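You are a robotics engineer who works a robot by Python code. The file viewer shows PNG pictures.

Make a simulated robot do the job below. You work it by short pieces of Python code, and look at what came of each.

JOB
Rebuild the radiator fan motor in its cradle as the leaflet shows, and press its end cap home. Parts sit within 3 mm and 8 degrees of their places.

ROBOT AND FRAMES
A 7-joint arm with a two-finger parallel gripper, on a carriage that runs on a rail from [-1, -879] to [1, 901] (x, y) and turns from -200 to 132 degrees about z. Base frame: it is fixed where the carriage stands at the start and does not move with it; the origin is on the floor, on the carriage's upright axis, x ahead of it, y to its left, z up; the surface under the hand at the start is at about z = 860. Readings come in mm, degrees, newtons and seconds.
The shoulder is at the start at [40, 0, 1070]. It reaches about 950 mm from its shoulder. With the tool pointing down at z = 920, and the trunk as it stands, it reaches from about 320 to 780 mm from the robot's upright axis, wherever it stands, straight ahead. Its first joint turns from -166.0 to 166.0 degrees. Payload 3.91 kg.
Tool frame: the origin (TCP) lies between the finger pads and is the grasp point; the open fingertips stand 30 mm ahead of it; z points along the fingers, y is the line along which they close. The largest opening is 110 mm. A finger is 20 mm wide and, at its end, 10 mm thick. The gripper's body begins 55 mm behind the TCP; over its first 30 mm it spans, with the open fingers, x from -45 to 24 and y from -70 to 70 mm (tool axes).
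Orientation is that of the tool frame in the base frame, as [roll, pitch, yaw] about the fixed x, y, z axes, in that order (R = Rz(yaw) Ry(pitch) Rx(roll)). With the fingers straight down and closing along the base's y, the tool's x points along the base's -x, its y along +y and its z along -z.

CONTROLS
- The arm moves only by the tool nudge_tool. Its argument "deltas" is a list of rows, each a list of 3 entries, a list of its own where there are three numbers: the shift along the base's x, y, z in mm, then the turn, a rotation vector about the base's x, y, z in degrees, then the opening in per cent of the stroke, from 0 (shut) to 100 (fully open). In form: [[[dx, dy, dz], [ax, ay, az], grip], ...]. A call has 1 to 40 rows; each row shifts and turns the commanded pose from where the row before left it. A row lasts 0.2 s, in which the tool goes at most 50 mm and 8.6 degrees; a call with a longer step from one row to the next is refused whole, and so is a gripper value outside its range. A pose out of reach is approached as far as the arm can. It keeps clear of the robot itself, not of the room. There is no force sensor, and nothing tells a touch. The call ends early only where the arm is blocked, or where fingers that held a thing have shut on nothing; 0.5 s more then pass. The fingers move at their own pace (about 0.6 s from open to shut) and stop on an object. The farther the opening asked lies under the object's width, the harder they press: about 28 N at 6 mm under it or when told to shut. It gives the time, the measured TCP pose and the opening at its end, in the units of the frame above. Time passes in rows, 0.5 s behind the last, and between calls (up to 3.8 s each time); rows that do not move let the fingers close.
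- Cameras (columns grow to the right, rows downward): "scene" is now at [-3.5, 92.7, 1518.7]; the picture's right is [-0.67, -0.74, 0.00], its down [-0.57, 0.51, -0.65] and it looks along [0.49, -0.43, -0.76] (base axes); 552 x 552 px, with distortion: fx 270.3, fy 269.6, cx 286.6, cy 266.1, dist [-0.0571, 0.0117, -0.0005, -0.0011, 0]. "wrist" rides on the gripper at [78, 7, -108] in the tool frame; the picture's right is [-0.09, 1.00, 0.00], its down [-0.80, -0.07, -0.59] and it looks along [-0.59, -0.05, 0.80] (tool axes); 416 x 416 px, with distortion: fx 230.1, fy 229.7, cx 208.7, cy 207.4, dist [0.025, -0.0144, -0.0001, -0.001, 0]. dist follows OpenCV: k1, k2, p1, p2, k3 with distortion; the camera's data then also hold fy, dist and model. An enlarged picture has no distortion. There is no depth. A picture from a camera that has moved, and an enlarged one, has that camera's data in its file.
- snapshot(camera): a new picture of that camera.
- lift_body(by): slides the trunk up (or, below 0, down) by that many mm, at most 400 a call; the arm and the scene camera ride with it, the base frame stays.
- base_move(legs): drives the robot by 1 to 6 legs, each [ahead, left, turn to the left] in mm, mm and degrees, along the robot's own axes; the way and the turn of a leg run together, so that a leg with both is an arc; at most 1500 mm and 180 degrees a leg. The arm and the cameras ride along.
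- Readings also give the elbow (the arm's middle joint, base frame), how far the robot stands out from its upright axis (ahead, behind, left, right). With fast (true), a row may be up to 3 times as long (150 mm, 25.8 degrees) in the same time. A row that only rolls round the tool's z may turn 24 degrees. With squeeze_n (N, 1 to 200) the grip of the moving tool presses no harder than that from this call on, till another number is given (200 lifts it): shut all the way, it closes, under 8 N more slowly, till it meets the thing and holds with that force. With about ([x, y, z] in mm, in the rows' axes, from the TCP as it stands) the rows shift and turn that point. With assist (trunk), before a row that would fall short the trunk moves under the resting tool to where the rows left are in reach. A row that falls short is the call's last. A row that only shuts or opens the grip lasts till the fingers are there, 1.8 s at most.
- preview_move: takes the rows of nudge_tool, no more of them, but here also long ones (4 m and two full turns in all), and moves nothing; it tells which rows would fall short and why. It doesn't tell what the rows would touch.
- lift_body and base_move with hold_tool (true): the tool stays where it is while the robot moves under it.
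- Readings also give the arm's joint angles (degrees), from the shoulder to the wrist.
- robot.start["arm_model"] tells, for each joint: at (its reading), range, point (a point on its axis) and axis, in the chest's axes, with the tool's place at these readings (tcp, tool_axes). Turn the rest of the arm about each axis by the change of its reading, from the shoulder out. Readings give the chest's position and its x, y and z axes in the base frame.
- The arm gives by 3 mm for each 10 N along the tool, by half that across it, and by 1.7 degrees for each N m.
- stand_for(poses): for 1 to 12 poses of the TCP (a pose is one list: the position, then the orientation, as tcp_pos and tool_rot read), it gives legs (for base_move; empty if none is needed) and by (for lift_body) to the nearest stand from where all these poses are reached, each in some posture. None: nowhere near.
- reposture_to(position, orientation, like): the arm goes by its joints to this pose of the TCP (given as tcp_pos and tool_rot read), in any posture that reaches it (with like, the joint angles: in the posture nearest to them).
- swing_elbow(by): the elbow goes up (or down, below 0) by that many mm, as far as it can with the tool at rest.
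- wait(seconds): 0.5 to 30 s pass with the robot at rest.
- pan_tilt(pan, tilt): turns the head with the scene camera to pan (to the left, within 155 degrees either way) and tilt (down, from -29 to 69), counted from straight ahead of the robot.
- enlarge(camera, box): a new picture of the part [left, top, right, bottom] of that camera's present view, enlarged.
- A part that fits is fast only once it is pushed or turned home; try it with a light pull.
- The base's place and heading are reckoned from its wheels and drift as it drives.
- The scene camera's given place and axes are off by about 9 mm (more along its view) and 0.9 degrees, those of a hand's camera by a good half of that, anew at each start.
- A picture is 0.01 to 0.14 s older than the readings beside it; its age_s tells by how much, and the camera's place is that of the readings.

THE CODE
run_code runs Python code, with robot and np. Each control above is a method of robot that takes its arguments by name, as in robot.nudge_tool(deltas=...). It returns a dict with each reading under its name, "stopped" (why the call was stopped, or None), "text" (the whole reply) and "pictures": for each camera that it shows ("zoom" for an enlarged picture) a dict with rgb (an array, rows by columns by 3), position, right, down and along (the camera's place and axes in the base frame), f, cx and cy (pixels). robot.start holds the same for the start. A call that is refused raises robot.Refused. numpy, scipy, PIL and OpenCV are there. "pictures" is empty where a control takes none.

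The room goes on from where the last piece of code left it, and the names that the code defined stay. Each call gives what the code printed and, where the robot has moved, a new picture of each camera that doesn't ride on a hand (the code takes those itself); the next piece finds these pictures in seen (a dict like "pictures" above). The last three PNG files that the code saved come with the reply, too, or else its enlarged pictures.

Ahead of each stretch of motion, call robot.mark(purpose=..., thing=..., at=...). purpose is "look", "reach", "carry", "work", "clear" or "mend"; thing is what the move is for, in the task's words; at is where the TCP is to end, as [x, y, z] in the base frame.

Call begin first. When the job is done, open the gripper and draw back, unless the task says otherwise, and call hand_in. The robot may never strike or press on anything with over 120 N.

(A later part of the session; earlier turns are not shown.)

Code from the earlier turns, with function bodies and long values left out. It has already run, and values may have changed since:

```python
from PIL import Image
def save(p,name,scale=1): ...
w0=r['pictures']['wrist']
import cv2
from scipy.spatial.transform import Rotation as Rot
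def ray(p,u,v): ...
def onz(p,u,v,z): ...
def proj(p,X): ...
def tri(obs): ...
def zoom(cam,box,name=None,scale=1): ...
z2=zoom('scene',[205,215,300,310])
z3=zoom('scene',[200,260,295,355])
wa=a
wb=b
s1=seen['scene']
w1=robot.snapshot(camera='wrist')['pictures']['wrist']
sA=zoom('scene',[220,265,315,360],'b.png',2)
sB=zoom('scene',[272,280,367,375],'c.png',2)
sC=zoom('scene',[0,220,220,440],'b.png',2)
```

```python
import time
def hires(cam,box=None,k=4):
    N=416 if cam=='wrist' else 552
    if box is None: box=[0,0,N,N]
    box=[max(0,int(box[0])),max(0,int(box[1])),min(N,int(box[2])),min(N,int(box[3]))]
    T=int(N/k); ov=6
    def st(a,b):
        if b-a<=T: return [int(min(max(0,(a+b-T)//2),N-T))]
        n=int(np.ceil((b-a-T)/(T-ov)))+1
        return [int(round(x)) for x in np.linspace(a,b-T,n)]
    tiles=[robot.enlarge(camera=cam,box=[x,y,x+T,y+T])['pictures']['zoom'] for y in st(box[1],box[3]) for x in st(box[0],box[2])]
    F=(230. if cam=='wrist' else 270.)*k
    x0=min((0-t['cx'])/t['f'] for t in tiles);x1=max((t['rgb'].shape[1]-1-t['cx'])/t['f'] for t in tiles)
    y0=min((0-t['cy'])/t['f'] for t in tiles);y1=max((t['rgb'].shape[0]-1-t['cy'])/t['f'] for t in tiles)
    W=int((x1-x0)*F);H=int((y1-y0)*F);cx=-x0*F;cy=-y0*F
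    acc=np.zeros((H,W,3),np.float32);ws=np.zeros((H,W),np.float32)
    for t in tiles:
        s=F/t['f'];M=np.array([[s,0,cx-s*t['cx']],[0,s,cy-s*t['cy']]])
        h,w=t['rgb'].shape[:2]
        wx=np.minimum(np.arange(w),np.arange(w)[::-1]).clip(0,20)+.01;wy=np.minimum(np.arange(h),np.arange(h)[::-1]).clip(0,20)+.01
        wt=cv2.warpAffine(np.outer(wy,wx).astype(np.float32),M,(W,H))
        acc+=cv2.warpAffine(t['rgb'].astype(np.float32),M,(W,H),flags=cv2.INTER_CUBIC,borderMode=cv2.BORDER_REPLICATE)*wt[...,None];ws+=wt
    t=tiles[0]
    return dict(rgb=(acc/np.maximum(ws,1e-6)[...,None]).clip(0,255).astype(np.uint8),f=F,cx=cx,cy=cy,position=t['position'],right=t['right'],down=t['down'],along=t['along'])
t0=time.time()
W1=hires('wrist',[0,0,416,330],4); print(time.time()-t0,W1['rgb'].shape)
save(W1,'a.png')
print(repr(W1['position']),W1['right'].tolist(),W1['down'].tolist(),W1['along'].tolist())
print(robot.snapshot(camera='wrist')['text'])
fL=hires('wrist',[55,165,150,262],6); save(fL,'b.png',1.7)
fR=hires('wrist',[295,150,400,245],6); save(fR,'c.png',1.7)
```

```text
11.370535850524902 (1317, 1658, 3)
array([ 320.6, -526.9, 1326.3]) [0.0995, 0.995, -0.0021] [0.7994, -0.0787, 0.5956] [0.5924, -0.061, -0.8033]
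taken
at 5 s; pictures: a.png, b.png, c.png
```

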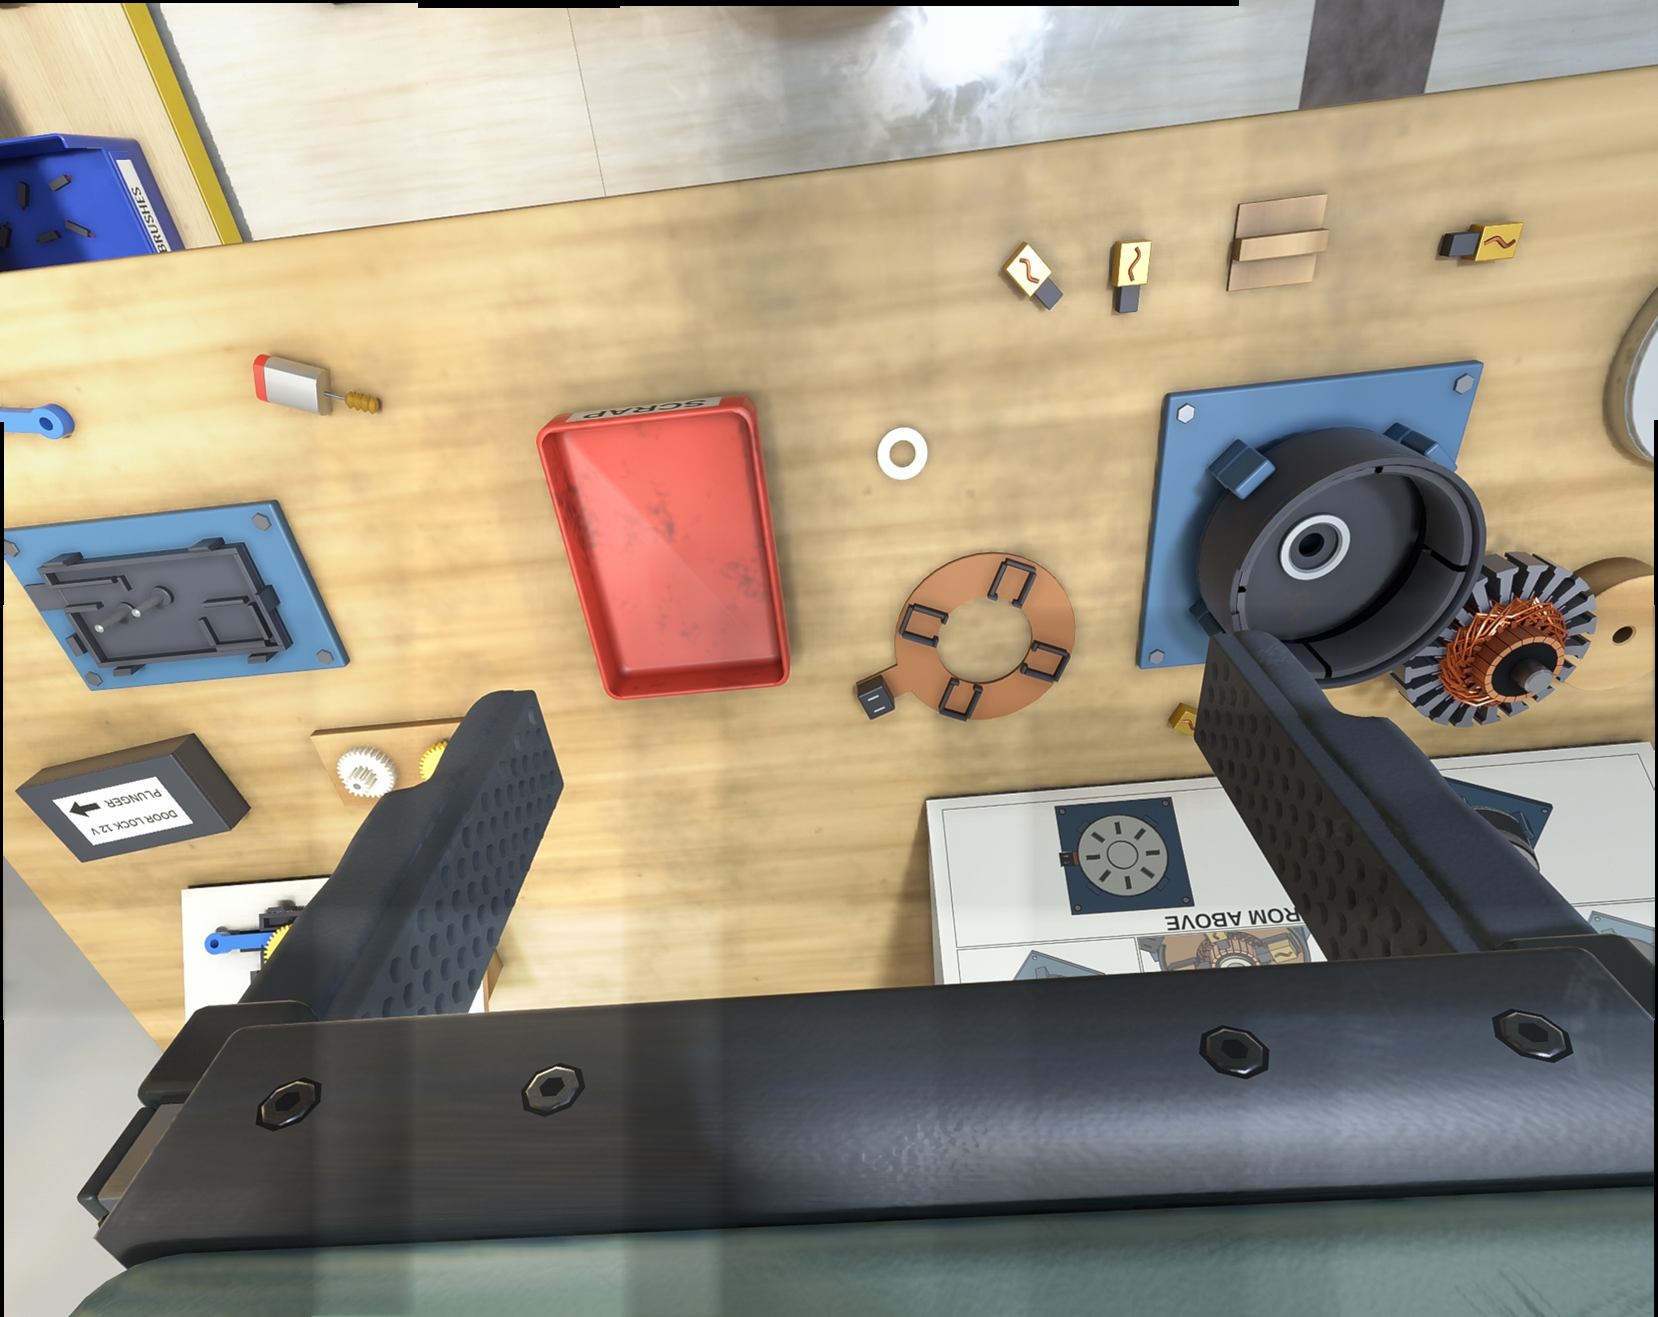

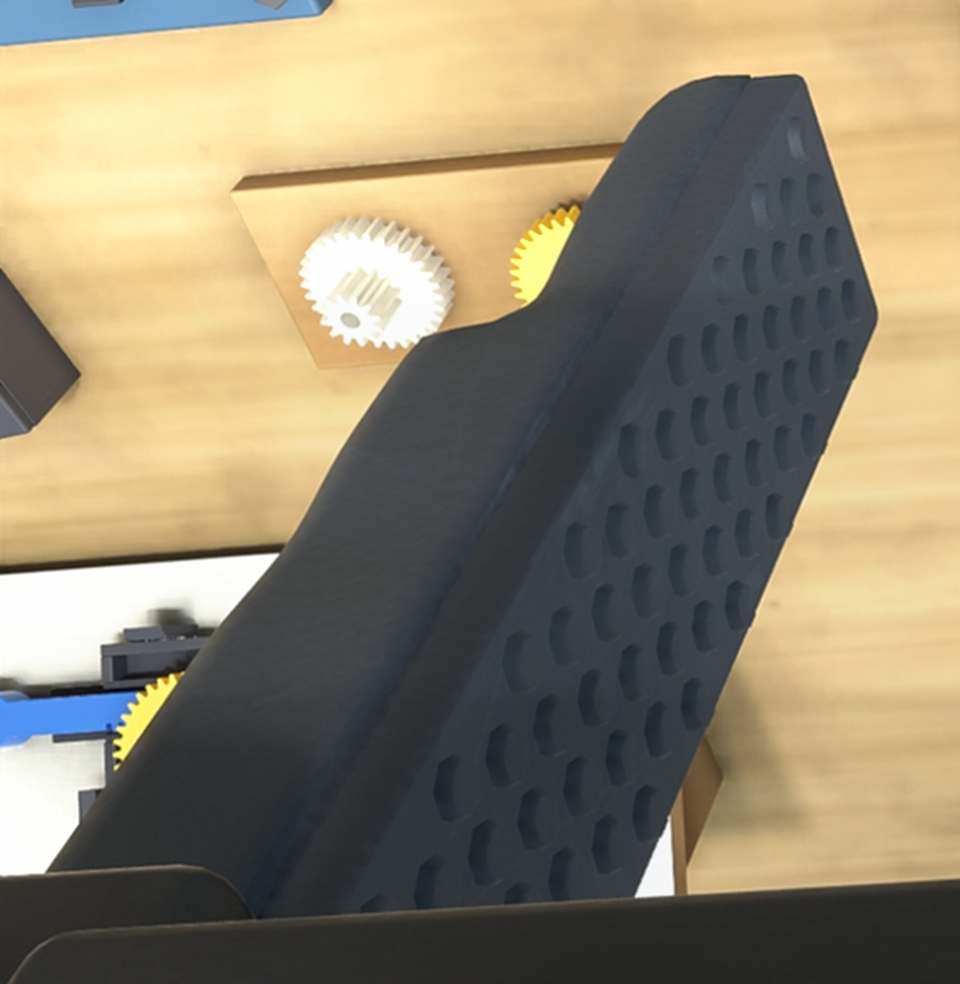

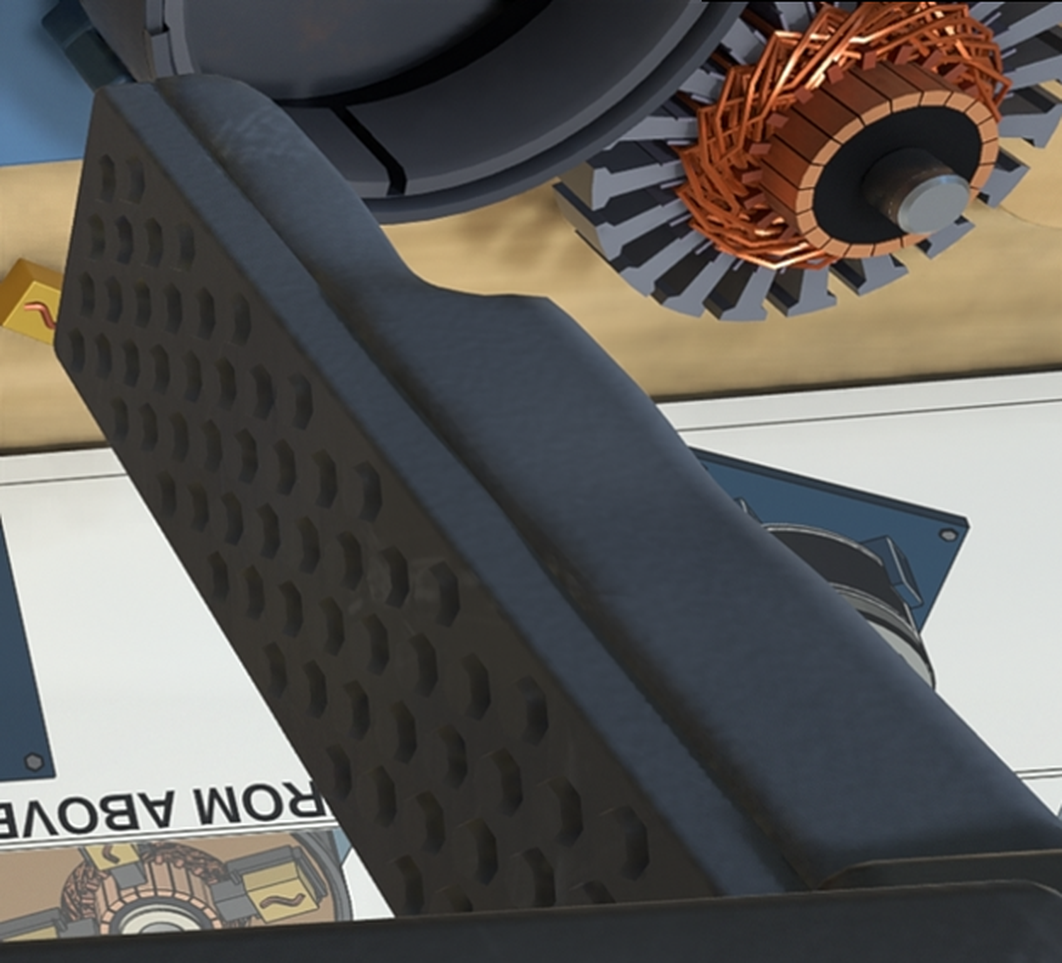

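```python
from scipy.optimize import least_squares
from scipy.ndimage import map_coordinates, gaussian_filter, gaussian_filter1d
def Rc(p):
    R=np.stack([p['right'],p['down'],p['along']],1).astype(float);U,_,V=np.linalg.svd(R);return U@V
def Rt(rpy): return Rot.from_euler('xyz',rpy,degrees=True).as_matrix()
Ra=Rt([-179.95,0,179.95]).T@Rc(w0); Rb=Rt([180,0,179.3]).T@Rc(w1)
print(np.round(Ra,4).tolist());print(np.round(Rb,4).tolist())
R_tc0=Rot.from_matrix([Ra,Rb]).mean().as_matrix(); p_tc0=np.array([78,7,-108.])
def withpose(p,R,t):
    q=dict(p);q.update(position=np.array(t,float),right=R[:,0],down=R[:,1],along=R[:,2]);return q
def ony(p,u,v,y):
    o,d=ray(p,u,v); return o+d*(y-o[1])/d[1]
def un(u,s): return (np.array(u,float)+.5)/s-.5
qL=withpose(fL,R_tc0,p_tc0);qR=withpose(fR,R_tc0,p_tc0)
for uv in [(803,76),(879,318),(636,893),(345,905)]: print('L',ony(qL,*un(uv,1.7),-55))
for uv in [(97,88),(53,348),(394,912),(722,890)]: print('R',ony(qR,*un(uv,1.7),55))
```

```text
[[-0.0872, -0.8005, -0.5929], [0.9962, -0.0711, -0.0506], [-0.0017, -0.5951, 0.8037]]
[[-0.0874, -0.8003, -0.5932], [0.9962, -0.0689, -0.0537], [0.0021, -0.5956, 0.8033]]
L [  1.94 -55.    45.23]
L [-19.46 -55.    45.32]
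L [-19.18 -55.   -14.87]
L [  2.27 -55.   -35.07]
R [19.12 55.   11.01]
R [ 2.66 55.   10.96]
R [  2.23  55.   -35.41]
R [ 19.06  55.   -51.46]
at 5 s; pictures: none, as the robot has not moved
```

```python
def smooth(p,s=0.8):
    key='_s%g'%s
    if key not in p: p[key]=gaussian_filter(p['rgb'].astype(np.float32),(s,s,0))
    return p[key]
def edge(p,uv,nrm,w=5,sign=0,chan=None,s=0.8):
    """strongest edge along normals; returns points, strength, offsets"""
    I=smooth(p,s); t=np.arange(-w-1,w+1.01,0.25)
    P=uv[:,None,:]+t[None,:,None]*nrm[:,None,:]
    V=np.stack([map_coordinates(I[...,c],[P[...,1],P[...,0]],order=1,mode='nearest') for c in range(3)],-1)
    G=gaussian_filter1d(V,2,axis=1,order=1,mode='nearest')*4
    if chan is not None: g=G@np.array(chan,float)*(sign if sign else 1); g=g if sign else abs(g)
    elif sign: g=G.mean(-1)*sign
    else: g=np.linalg.norm(G,axis=-1)/1.732
    i=g[:,4:-4].argmax(1)+4; n=np.arange(len(uv))
    a,b,c=g[n,i-1],g[n,i],g[n,i+1]; den=a-2*b+c
    ok=(b>=a)&(b>=c)&(den<0)
    off=t[i]+np.where(ok,0.125*(a-c)/np.where(ok,den,1),0)
    Q=uv+off[:,None]*nrm
    H,W=I.shape[:2]; ok&=(Q[:,0]>3)&(Q[:,0]<W-4)&(Q[:,1]>3)&(Q[:,1]<H-4)
    return Q,np.where(ok,b,0),off
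def lineedge(p,a,b,w=4,n=50,sign=0,thr=2,m=(.06,.94),chan=None):
    a=np.array(a,float);b=np.array(b,float);s=np.linspace(*m,n);uv=a+s[:,None]*(b-a)
    d=(b-a)/np.linalg.norm(b-a);nr=np.tile([-d[1],d[0]],(n,1))
    Q,g,off=edge(p,uv,nr,w,sign,chan);k=g>thr
    if k.sum()<4: return Q[:0]
    c=least_squares(lambda c:off[k]-c[0]-c[1]*(s[k]-.5),[np.median(off[k]),0],loss='cauchy',f_scale=.3).x
    k&=abs(off-c[0]-c[1]*(s-.5))<.7
    return Q[k]
def nrmz(p,Q): Q=np.atleast_2d(Q); return np.c_[(Q[:,0]-p['cx'])/p['f'],(Q[:,1]-p['cy'])/p['f'],np.ones(len(Q))]
E={}
E['Ltip']=nrmz(fL,lineedge(fL,un((803,76),1.7),un((879,318),1.7)))
E['Lfar']=nrmz(fL,lineedge(fL,un((879,318),1.7),un((636,893),1.7)))
E['Rtip']=nrmz(fR,lineedge(fR,un((97,88),1.7),un((53,348),1.7)))
E['Rfar']=nrmz(fR,lineedge(fR,un((53,348),1.7),un((394,912),1.7)))
E['Rnear']=nrmz(fR,lineedge(fR,un((97,88),1.7),un((722,890),1.7),thr=1))
E['Lend']=nrmz(fL,lineedge(fL,un((752,77),1.7),un((798,74),1.7),n=12))
E['Rend']=nrmz(fR,lineedge(fR,un((105,84),1.7),un((152,81),1.7),n=12))
E['b1']=nrmz(W1,lineedge(W1,(330,1021),(1320,962),n=150))
E['b2']=nrmz(W1,lineedge(W1,(150,1262),(1640,1187),n=150,w=6,thr=1,sign=1))
print({k:len(v) for k,v in E.items()})
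def lres(R,t,N,P0,D):
    n=R.T@np.cross(np.array(P0,float)-t,D); return N@n/np.hypot(n[0],n[1])
X_,Y_,Z_=np.eye(3)
def fres(x,h=54.95):
    R=Rot.from_rotvec(np.radians(x[:3])).as_matrix()@R_tc0;t=p_tc0+x[3:6];hw=x[6]
    r=[lres(R,t,E['Ltip'],[0,-h,30],X_),lres(R,t,E['Rtip'],[0,h,30],X_),
       lres(R,t,E['Lfar'],[-hw,-h,30],Z_),lres(R,t,E['Rfar'],[-hw,h,30],Z_),
       .3*lres(R,t,E['Rnear'],[x[9],h,30],Z_),
       lres(R,t,E['Lend'],[hw,0,30],Y_),lres(R,t,E['Rend'],[hw,0,30],Y_),
       lres(R,t,E['b1'],[x[7],0,-55],Y_),.5*lres(R,t,E['b2'],[x[8],0,-75],Y_)]
    return [a*1380 for a in r]
sol=least_squares(lambda x:np.concatenate(fres(x)),[0,0,0,0,0,0,10,20,20,10],loss='soft_l1',f_scale=.3)
print(sol.x,[round(float(np.sqrt((a**2).mean())),2) for a in fres(sol.x)])
print(np.sqrt(np.diag(np.linalg.inv(sol.jac.T@sol.jac)))*.5)
```

```text
{'Ltip': 50, 'Lfar': 45, 'Rtip': 50, 'Rfar': 47, 'Rnear': 46, 'Lend': 12, 'Rend': 5, 'b1': 134, 'b2': 133}
[ 0.26 -0.09  0.23 -0.9  -5.9   1.85  9.56 23.3  23.79 10.  ] [0.06, 0.07, 0.19, 0.07, 0.1, 0.12, 0.43, 0.15, 0.08]
[0.02 0.04 0.02 0.08 0.07 0.05 0.01 0.06 0.09 0.04]
at 5 s; pictures: none, as the robot has not moved
```

```python
R_tc=Rot.from_rotvec(np.radians(sol.x[:3])).as_matrix()@R_tc0; p_tc=p_tc0+sol.x[3:6]
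def toolpose(p):
    R=Rc(p)@R_tc0.T; return R,np.array(p['position'])-R@p_tc0
def corr(p):
    R,t=toolpose(p); return withpose(p,R@R_tc,t+R@p_tc)
A=corr(W1);B=corr(wa);Bb=corr(wb)
for n,a_,b_,c_ in [('boltNR',(1186,413),(209,404),(982,825)),('boltNL',(1464,384),(572,370),(478,800)),('ring',(1315,546),(440,588),(744,555)),('brush',(1500,241),(491,186),(463,1000))]:
    print(n,tri([(A,*a_),(B,*un(b_,2))]),tri([(A,*a_),(sA,*un(c_,2))]))
print('shaft',tri([(A,1538,680),(sA,*un((408,246),2))]),tri([(z2,247,128),(sA,*un((408,246),2))]))
print('puck',tri([(A,1624,634),(Bb,*un((379,708),2))]),tri([(A,1624,634),(sA,*un((139,346),2))]))
print('washer',tri([(A,902,453),(sB,*un((901,666),2))]))
W1h=hires('wrist',[282,85,412,190],6); save(W1h,'a.png',1.7)
S1h=hires('scene',[235,275,312,345],6); save(S1h,'b.png',2.4)
S1l=hires('scene',[235,225,325,290],6); save(S1l,'c.png',2.4)
```

```text
boltNR (array([ 436.83, -381.58,  864.97]), [0.73, 0.73]) (array([ 437.45, -381.17,  858.81]), [2.2, 2.2])
boltNL (array([ 437.2 , -257.32,  864.76]), [0.77, 0.77]) (array([ 436.61, -258.21,  863.55]), [2.09, 2.09])
ring (array([ 498.56, -319.55,  886.35]), [0.62, 0.62]) (array([ 497.75, -320.37,  884.19]), [2.62, 2.62])
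brush (array([ 381.6 , -260.11,  866.59]), [0.61, 0.61]) (array([ 381.22, -261.28,  866.72]), [1.34, 1.34])
shaft (array([ 548.61, -233.55,  941.14]), [2.79, 2.79]) (array([ 549.92, -233.43,  931.22]), [2.97, 2.97])
puck (array([ 564.12, -149.39,  880.9 ]), [0.55, 0.55]) (array([ 559.95, -154.73,  884.51]), [2.72, 2.72])
washer (array([ 447.19, -513.81,  841.13]), [1.43, 1.43])
at 5 s; pictures: a.png, b.png, c.png
```

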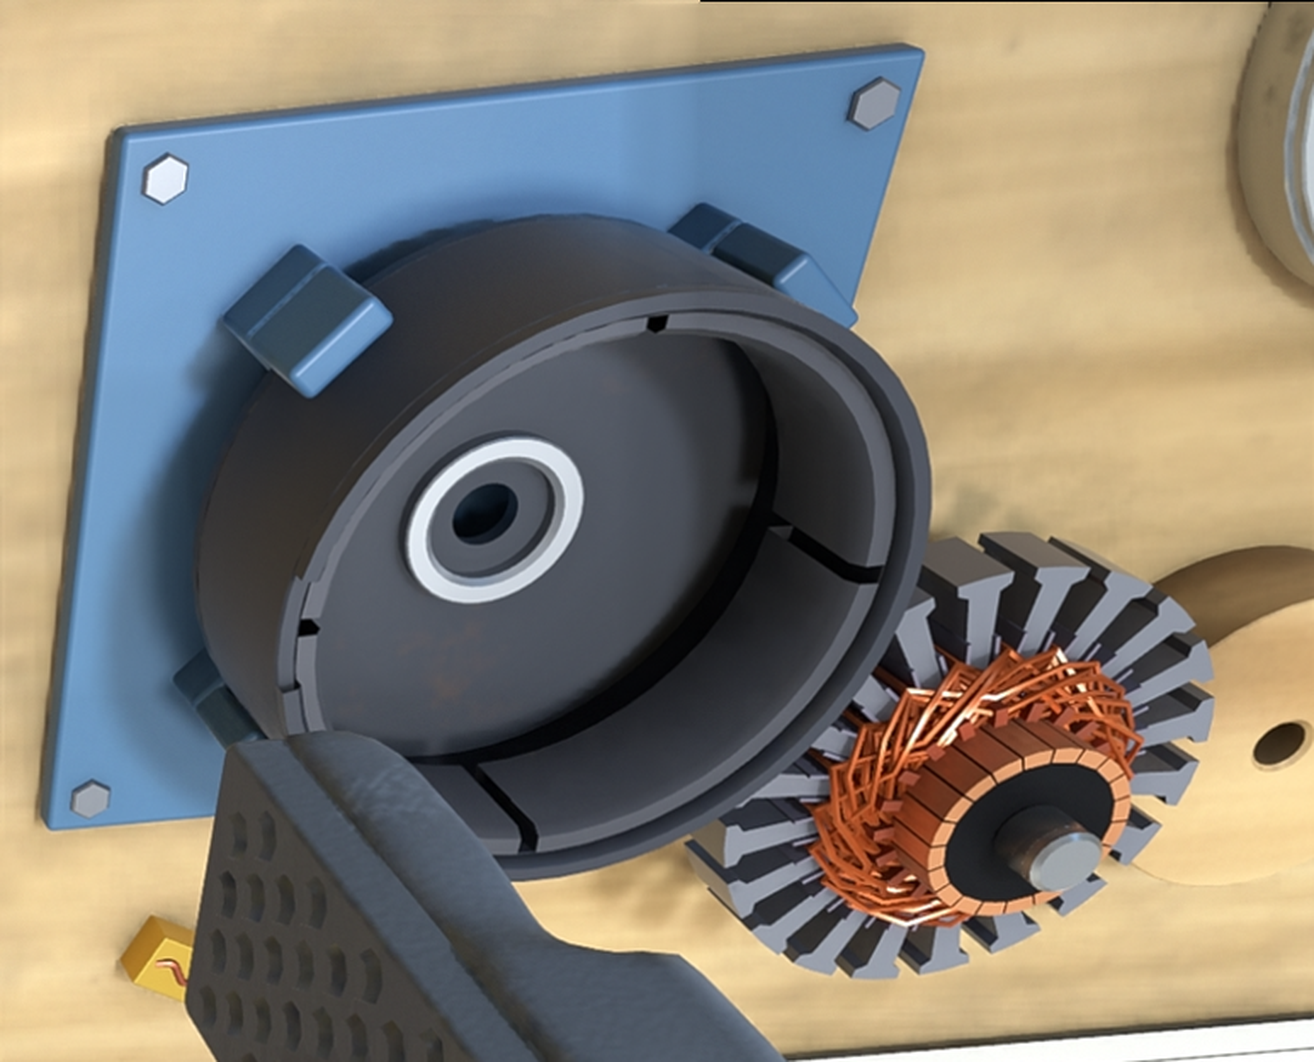

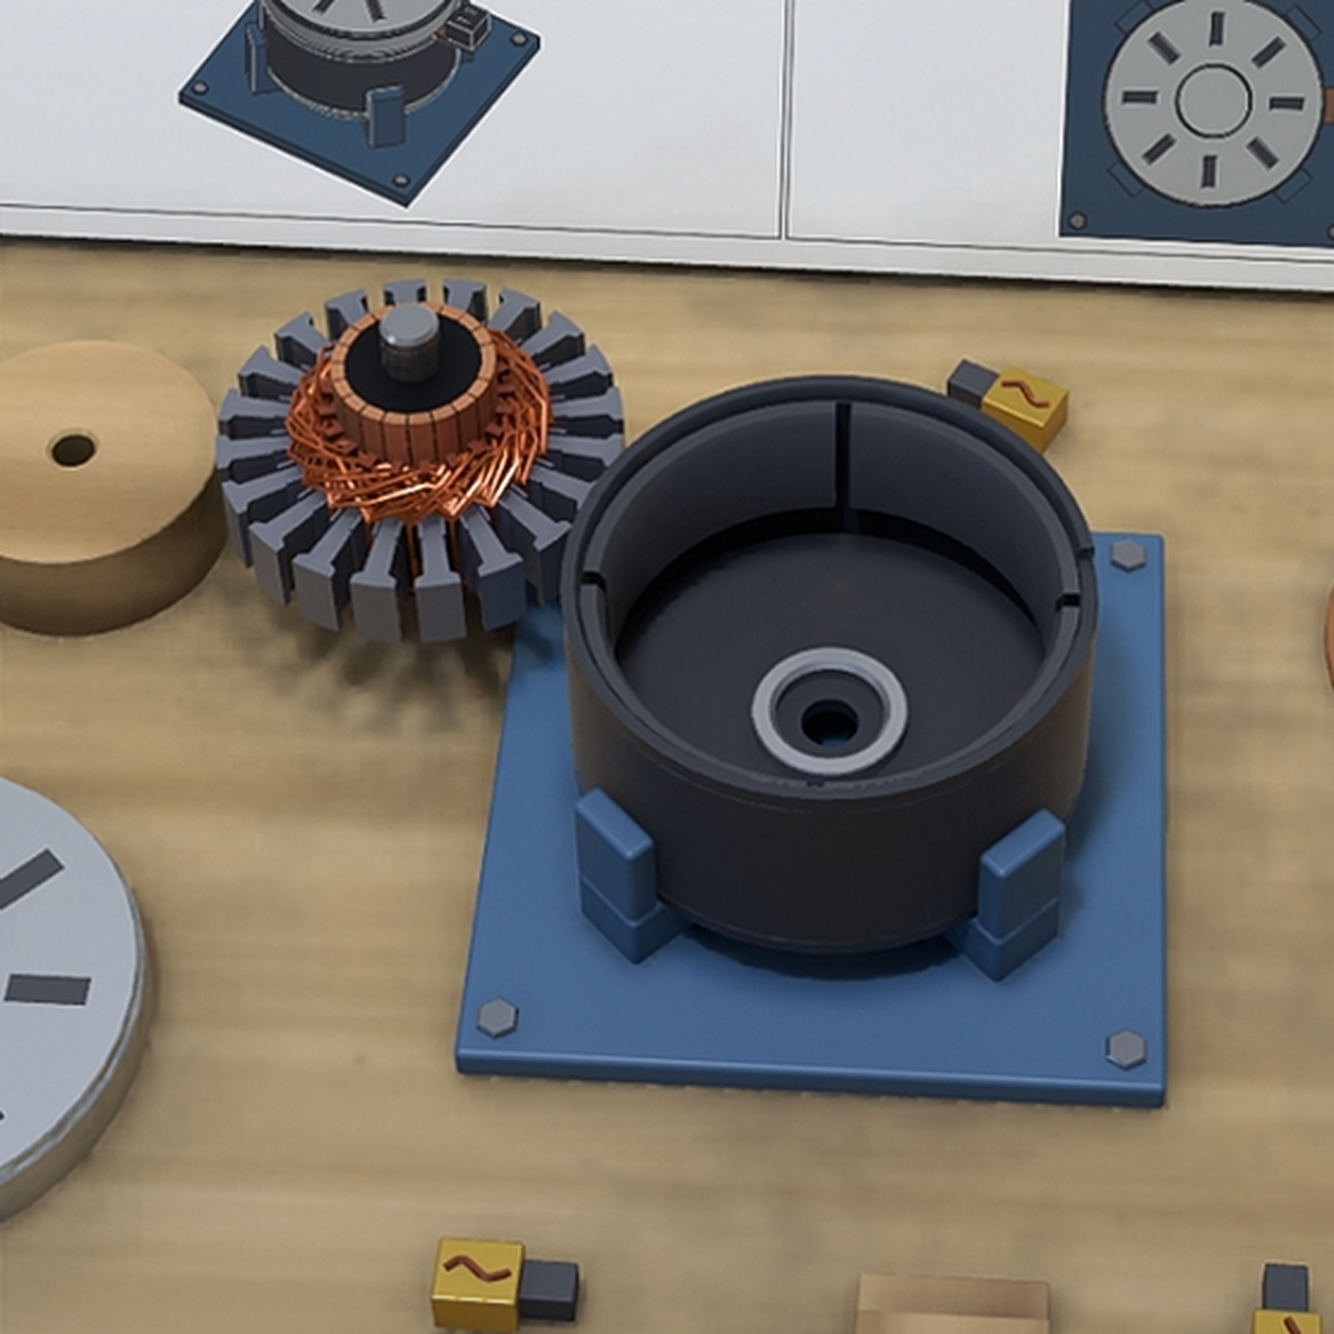

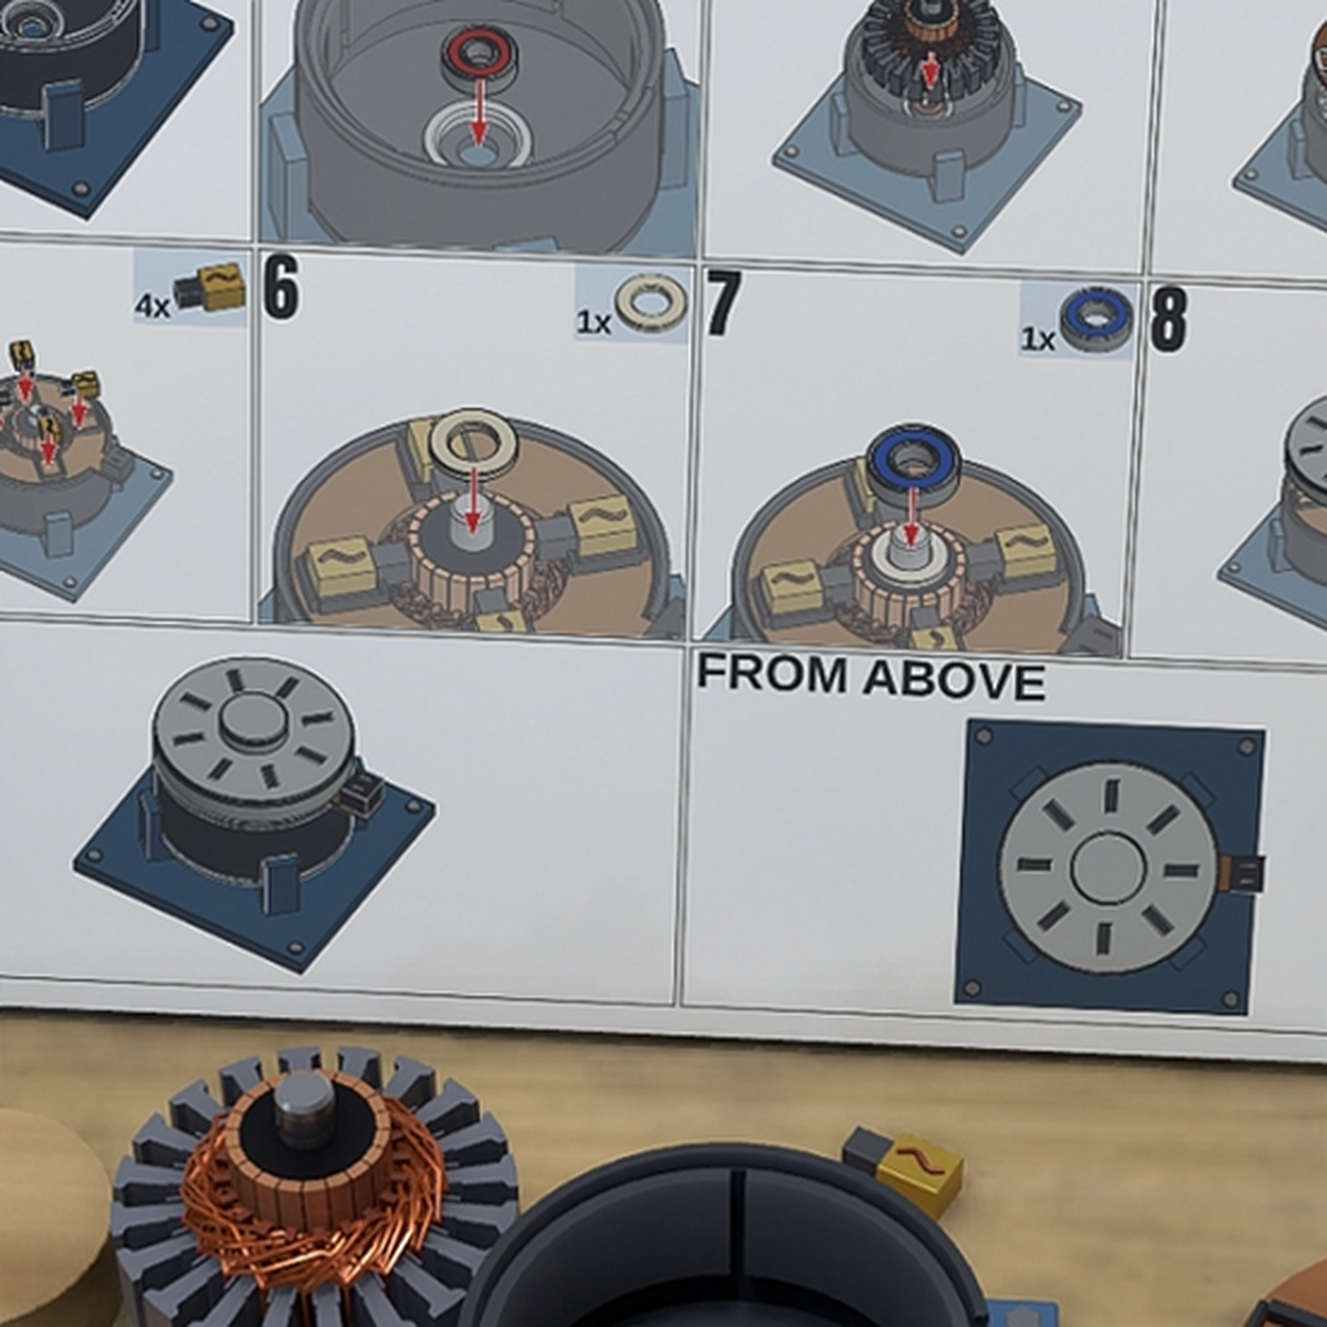

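```python
P={};PRI={};VIEW={};OBS={};CUR={}
class Trk(dict):
    def __init__(s,d): super().__init__(d); s.used=set()
    def __getitem__(s,k): s.used.add(k); return super().__getitem__(k)
def rv(a): return cv2.Rodrigues(np.radians(np.array(a,float)))[0]
def six(Q,n): return rv([Q[n+'.a'],Q[n+'.b'],Q[n+'.c']]),np.array([Q[n+'.x'],Q[n+'.y'],Q[n+'.z']])
def setsix(n,t=(0,0,0),r=(0,0,0),st=None,sr=None):
    for i,k in enumerate('xyz'):
        P[n+'.'+k]=float(t[i]); PRI[n+'.'+k]=(float(t[i]),50. if st is None else np.broadcast_to(st,3)[i])
    for i,k in enumerate('abc'):
        P[n+'.'+k]=float(r[i]); PRI[n+'.'+k]=(float(r[i]),20. if sr is None else np.broadcast_to(sr,3)[i])
def par(**kw):
    for k,v in kw.items():
        v,s=(v if isinstance(v,tuple) else (v,5.)); P[k]=float(v); PRI[k]=(float(v),s)
def body(Q,n):  # yaw first, then small tilt
    return rv([Q[n+'.a'],Q[n+'.b'],0])@rv([0,0,Q[n+'.c']]),np.array([Q[n+'.x'],Q[n+'.y'],Q[n+'.z']])
setsix('he',st=(.3,.15,.4),sr=.1)
def he(Q):
    dR,dt=six(Q,'he'); c=np.array([0,0,30.]); return dR@R_tc, c+dR@(p_tc-c)+dt
def vtool(Q,v):
    V=VIEW[v];dR,dt=six(Q,v);return dR@V['R'],V['t']+dt
def vpose(Q,v):
    R,t=vtool(Q,v)
    if VIEW[v]['kind']=='w':
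        Rh,th=he(Q); return R@Rh,t+R@th
    return R,t
def addview(v,p,kind,st=None,sr=None):
    R,t=toolpose(p) if kind=='w' else (Rc(p),np.array(p['position'],float))
    VIEW[v]=dict(kind=kind,R=R,t=t,pic=p)
    setsix(v,st=st if st is not None else (.6 if kind=='w' else 9),sr=sr if sr is not None else (.12 if kind=='w' else .9))
def vp(v,p=None): return withpose(p if p is not None else VIEW[v]['pic'],*vpose(P,v))
def g(Q,k): return Q[k] if isinstance(k,str) else (k(Q) if callable(k) else k)
def circ(r,z,c=(0,0)):
    return lambda Q,s:np.c_[g(Q,c[0])+g(Q,r)*np.cos(np.radians(s)),g(Q,c[1])+g(Q,r)*np.sin(np.radians(s)),np.full(len(s),g(Q,z))]
def seg(f): 
    def h(Q,s):
        a,b=np.array(f(Q),float); return a+np.asarray(s)[:,None]*(b-a)
    return h
def pnorm(Q,v,b,c,s):
    Rb,tb=body(Q,b);X=CUR[c](Q,s)@Rb.T+tb
    R,t=he(Q) if b.startswith('T') else vpose(Q,v)     # bodies named T* are given in the tool frame
    C=(X-t)@R; return C[:,:2]/C[:,2:]
def ppx(v,b,c,s,p): return pnorm(P,v,b,c,np.asarray(s,float))*p['f']+[p['cx'],p['cy']]
def det(v,b,c,s=None,p=None,w=4,sign=0,thr=2,chan=None,sig=.5,mask=None):
    """sign>0: brighter toward the outside (right of travel, seen from above)"""
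    p=p if p is not None else VIEW[v]['pic']
    s=np.arange(0,360,4.) if s is None else np.asarray(s,float)
    uv=ppx(v,b,c,s,p);d=ppx(v,b,c,s+1e-3,p)-uv;d/=np.linalg.norm(d,axis=1)[:,None];n=np.c_[-d[:,1],d[:,0]]
    Qp,gr,off=edge(p,uv,n,w,sign,chan);k=gr>thr
    if mask is not None: k&=mask(Qp)
    if k.sum(): k&=gr>.3*np.median(gr[k])
    if k.sum()==0: OBS.pop((v,b,c),None); return 0
    OBS[(v,b,c)]=dict(s=s[k],N=nrmz(p,Qp[k])[:,:2],n=n[k],w=p['f']/sig,f=p['f']); return int(k.sum())
def click(v,b,c,uv,p=None,sig=.5,s=0.):
    p=p if p is not None else VIEW[v]['pic'];N=nrmz(p,uv)[:,:2]
    OBS[(v,b,c)]=dict(s=np.array([s,s]),N=np.r_[N,N],n=np.eye(2),w=p['f']/sig,f=p['f'],pt=True)
def ores(Q,k):
    o=OBS[k];return ((pnorm(Q,*k,o['s'])-o['N'])*o['n']).sum(1)*o['w']
SD={};EXTRA={}
def solve(sel=lambda k:True,free=lambda n:True,it=8,c=1.0,extra=True):
    fs=[(lambda Q,k=k:ores(Q,k),OBS[k].get('pt',False)) for k in OBS if sel(k)]+([(f,True) for f in EXTRA.values()] if extra else [])
    deps=[]
    for f,_ in fs:
        T=Trk(P);f(T);deps.append([n for n in T.used if free(n) and PRI[n][1]>0])
    names=sorted({n for d in deps for n in d});ix={n:i for i,n in enumerate(names)}
    for _ in range(it):
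        H=np.diag([1/PRI[n][1]**2 for n in names]);gq=np.array([(P[n]-PRI[n][0])/PRI[n][1]**2 for n in names])
        for (f,pt),d in zip(fs,deps):
            if not d: continue
            r=f(P);J=np.zeros((len(r),len(d)))
            for j,n in enumerate(d):
                P[n]+=1e-4;J[:,j]=(f(P)-r)/1e-4;P[n]-=1e-4
            if pt: wt=np.ones(len(r))
            else: cc=max(c,1.5*np.median(abs(r))); wt=1/(1+(r/cc)**2)*min(1,25/len(r))
            I=[ix[n] for n in d];H[np.ix_(I,I)]+=J.T@(J*wt[:,None]);gq[I]+=J.T@(wt*r)
        dx=-np.linalg.solve(H,gq)
        for n in names:P[n]+=dx[ix[n]]
        if abs(dx).max()<2e-3:break
    SD.update(zip(names,np.sqrt(np.diag(np.linalg.inv(H)))))
def show(*pre):
    for a in pre: print('  '.join(f"{n}={P[n]:.2f}({SD.get(n,0):.2f})" for n in P if n.startswith(a) and PRI[n][1]>0))
def rep(sel=lambda k:True):
    print('; '.join(f"{'/'.join(k)} n{len(o['s'])} {np.median(abs(ores(P,k)))/o['w']*o['f']:.2f}" for k,o in OBS.items() if sel(k)))
def draw(v,name,items=(),p=None,scale=2,crop=None,obs=True,gamma=1):
    p=p if p is not None else VIEW[v]['pic'];im=p['rgb'];o0=np.zeros(2)
    if crop is not None:
        c=[max(0,int(a)) for a in crop];im=im[c[1]:c[3],c[0]:c[2]];o0=np.array(c[:2])
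    if gamma!=1: im=(255*(im/255.)**gamma).astype(np.uint8)
    im=cv2.resize(im,None,fx=scale,fy=scale,interpolation=cv2.INTER_CUBIC)
    T=lambda uv:np.round(((uv-o0+.5)*scale-.5)*16).clip(-1e6,1e6).astype(np.int32)
    for it in items:
        s=it[2] if len(it)>2 else np.linspace(0,360,91)
        cv2.polylines(im,[T(ppx(v,it[0],it[1],s,p))],False,(0,255,255),1,cv2.LINE_AA,4)
    if obs:
      for k,o in OBS.items():
        if k[0]!=v: continue
        for q in T(ppx(*k,o['s'],p)): cv2.circle(im,tuple(int(a) for a in q),20,(0,255,0),-1,cv2.LINE_AA,4)
        for q in T(o['N']*p['f']+[p['cx'],p['cy']]): cv2.circle(im,tuple(int(a) for a in q),14,(255,0,255),-1,cv2.LINE_AA,4)
    Image.fromarray(im).save(name)
addview('W0',wa,'w',st=(1.5,3,1),sr=(.12,.12,.3));addview('W1',W1h,'w');addview('S1',S1h,'s');addview('S0',z2,'s')
setsix('H',(498.5,-319.5,0),st=(5,5,0),sr=(0,0,3))
par(h_bs=62,h_zb=865,h_zr=886,h_ro=15.5,h_ri=11.8,h_zf=881,h_rh=5.5,h_zrim=925,h_Ro=50,h_Ri=47,h_zm=921,h_Rm=42)
for n,(a_,b_) in dict(NR=(-1,-1),NL=(-1,1),FR=(1,-1),FL=(1,1)).items():
    CUR['bolt'+n]=lambda Q,s,a_=a_,b_=b_:np.tile([a_*Q['h_bs'],b_*Q['h_bs'],Q['h_zb']],(len(s),1))
CUR.update(ringc=circ(0,'h_zr'),ringo=circ('h_ro','h_zr'),ringi=circ('h_ri','h_zr'),hole=circ('h_rh','h_zf'),rimo=circ('h_Ro','h_zrim'),rimi=circ('h_Ri','h_zrim'),magi=circ('h_Rm','h_zm'),O=circ(0,0))
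setsix('A',(548,-233,938),sr=0);setsix('K',(564,-149,881),sr=0);setsix('C',(428,-130,880),sr=0);setsix('RB',(380,-25,866),sr=0)
for v,p,s,L_ in [('W0',wa,2,[('H','boltNR',209,404),('H','boltNL',572,370),('H','ringc',440,588)]),
  ('W0',wb,2,[('K','O',379,708),('C','O',340,341),('RB','O',660,114)]),
  ('W1',W1h,1.7,[('H','boltNR',165,179),('H','boltNL',876,104),('H','boltFR',90,799),('H','ringc',495,520),('A','O',1067,861),('K','O',1281,744)]),
  ('S1',S1h,2.4,[('H','boltNR',1126,1047),('H','boltNL',497,1016),('H','boltFR',1128,553),('H','ringc',830,710),('A','O',409,325),('K','O',73,449)]),
  ('S0',z2,1,[('H','boltNL',422,311),('A','O',247,128),('K','O',129.5,257.5),('C','O',243,410)]),('S0',z3,1,[('RB','O',162.5,349)]),
  ('S1',sC,2,[('RB','O',901,613)])]:
    for b_,c_,u_,v_ in L_: click(v,b_,c_,un((u_,v_),s),p,sig=.7)
solve();show('H.','h_','A.','K.','C.','RB.','W0','W1','S0','S1');rep()
it=[('H',c) for c in('ringo','ringi','hole','rimo','rimi','magi')]
draw('W0','a.png',it,scale=2.5);draw('W1','b.png',it,scale=1.6);draw('S1','c.png',it)
```

```text
H.x=499.18(1.30)  H.y=-319.99(1.22)  H.c=-0.10(0.15)
h_bs=62.03(0.29)  h_zb=865.76(2.19)  h_zr=887.21(2.10)  h_ro=15.50(0.00)  h_ri=11.80(0.00)  h_zf=881.00(0.00)  h_rh=5.50(0.00)  h_zrim=925.00(0.00)  h_Ro=50.00(0.00)  h_Ri=47.00(0.00)  h_zm=921.00(0.00)  h_Rm=42.00(0.00)
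A.x=551.94(1.49)  A.y=-230.11(1.51)  A.z=940.55(1.96)
K.x=564.10(1.64)  K.y=-150.35(1.82)  K.z=881.89(2.27)
C.x=433.73(1.44)  C.y=-134.90(1.91)  C.z=884.46(2.81)
RB.x=383.69(1.36)  RB.y=-31.19(2.22)  RB.z=864.38(2.69)
W0.x=0.72(1.16)  W0.y=-1.43(2.20)  W0.z=-0.09(0.88)  W0.a=0.01(0.11)  W0.b=-0.03(0.11)  W0.c=0.05(0.15)
W1.x=-0.09(0.58)  W1.y=0.04(0.59)  W1.z=-0.07(0.57)  W1.a=-0.01(0.10)  W1.b=0.01(0.10)  W1.c=0.02(0.11)
S0.x=-0.58(4.29)  S0.y=4.61(5.48)  S0.z=8.74(5.02)  S0.a=-0.56(0.38)  S0.b=-0.06(0.36)  S0.c=0.55(0.23)
S1.x=-8.61(3.30)  S1.y=1.40(3.67)  S1.z=8.09(3.12)  S1.a=-0.42(0.23)  S1.b=-0.55(0.28)  S1.c=0.56(0.19)
W0/H/boltNR n2 0.17; W0/H/boltNL n2 0.16; W0/H/ringc n2 0.38; W0/K/O n2 0.13; W0/C/O n2 0.10; W0/RB/O n2 0.05; W1/H/boltNR n2 0.48; W1/H/boltNL n2 0.21; W1/H/boltFR n2 0.38; W1/H/ringc n2 0.60; W1/A/O n2 0.04; W1/K/O n2 0.06; S1/H/boltNR n2 0.12; S1/H/boltNL n2 0.15; S1/H/boltFR n2 0.07; S1/H/ringc n2 0.13; S1/A/O n2 0.16; S1/K/O n2 0.15; S0/H/boltNL n2 0.27; S0/A/O n2 0.13; S0/K/O n2 0.18; S0/C/O n2 0.11; S0/RB/O n2 0.03; S1/RB/O n2 0.10
at 5 s; pictures: a.png, b.png, c.png
```

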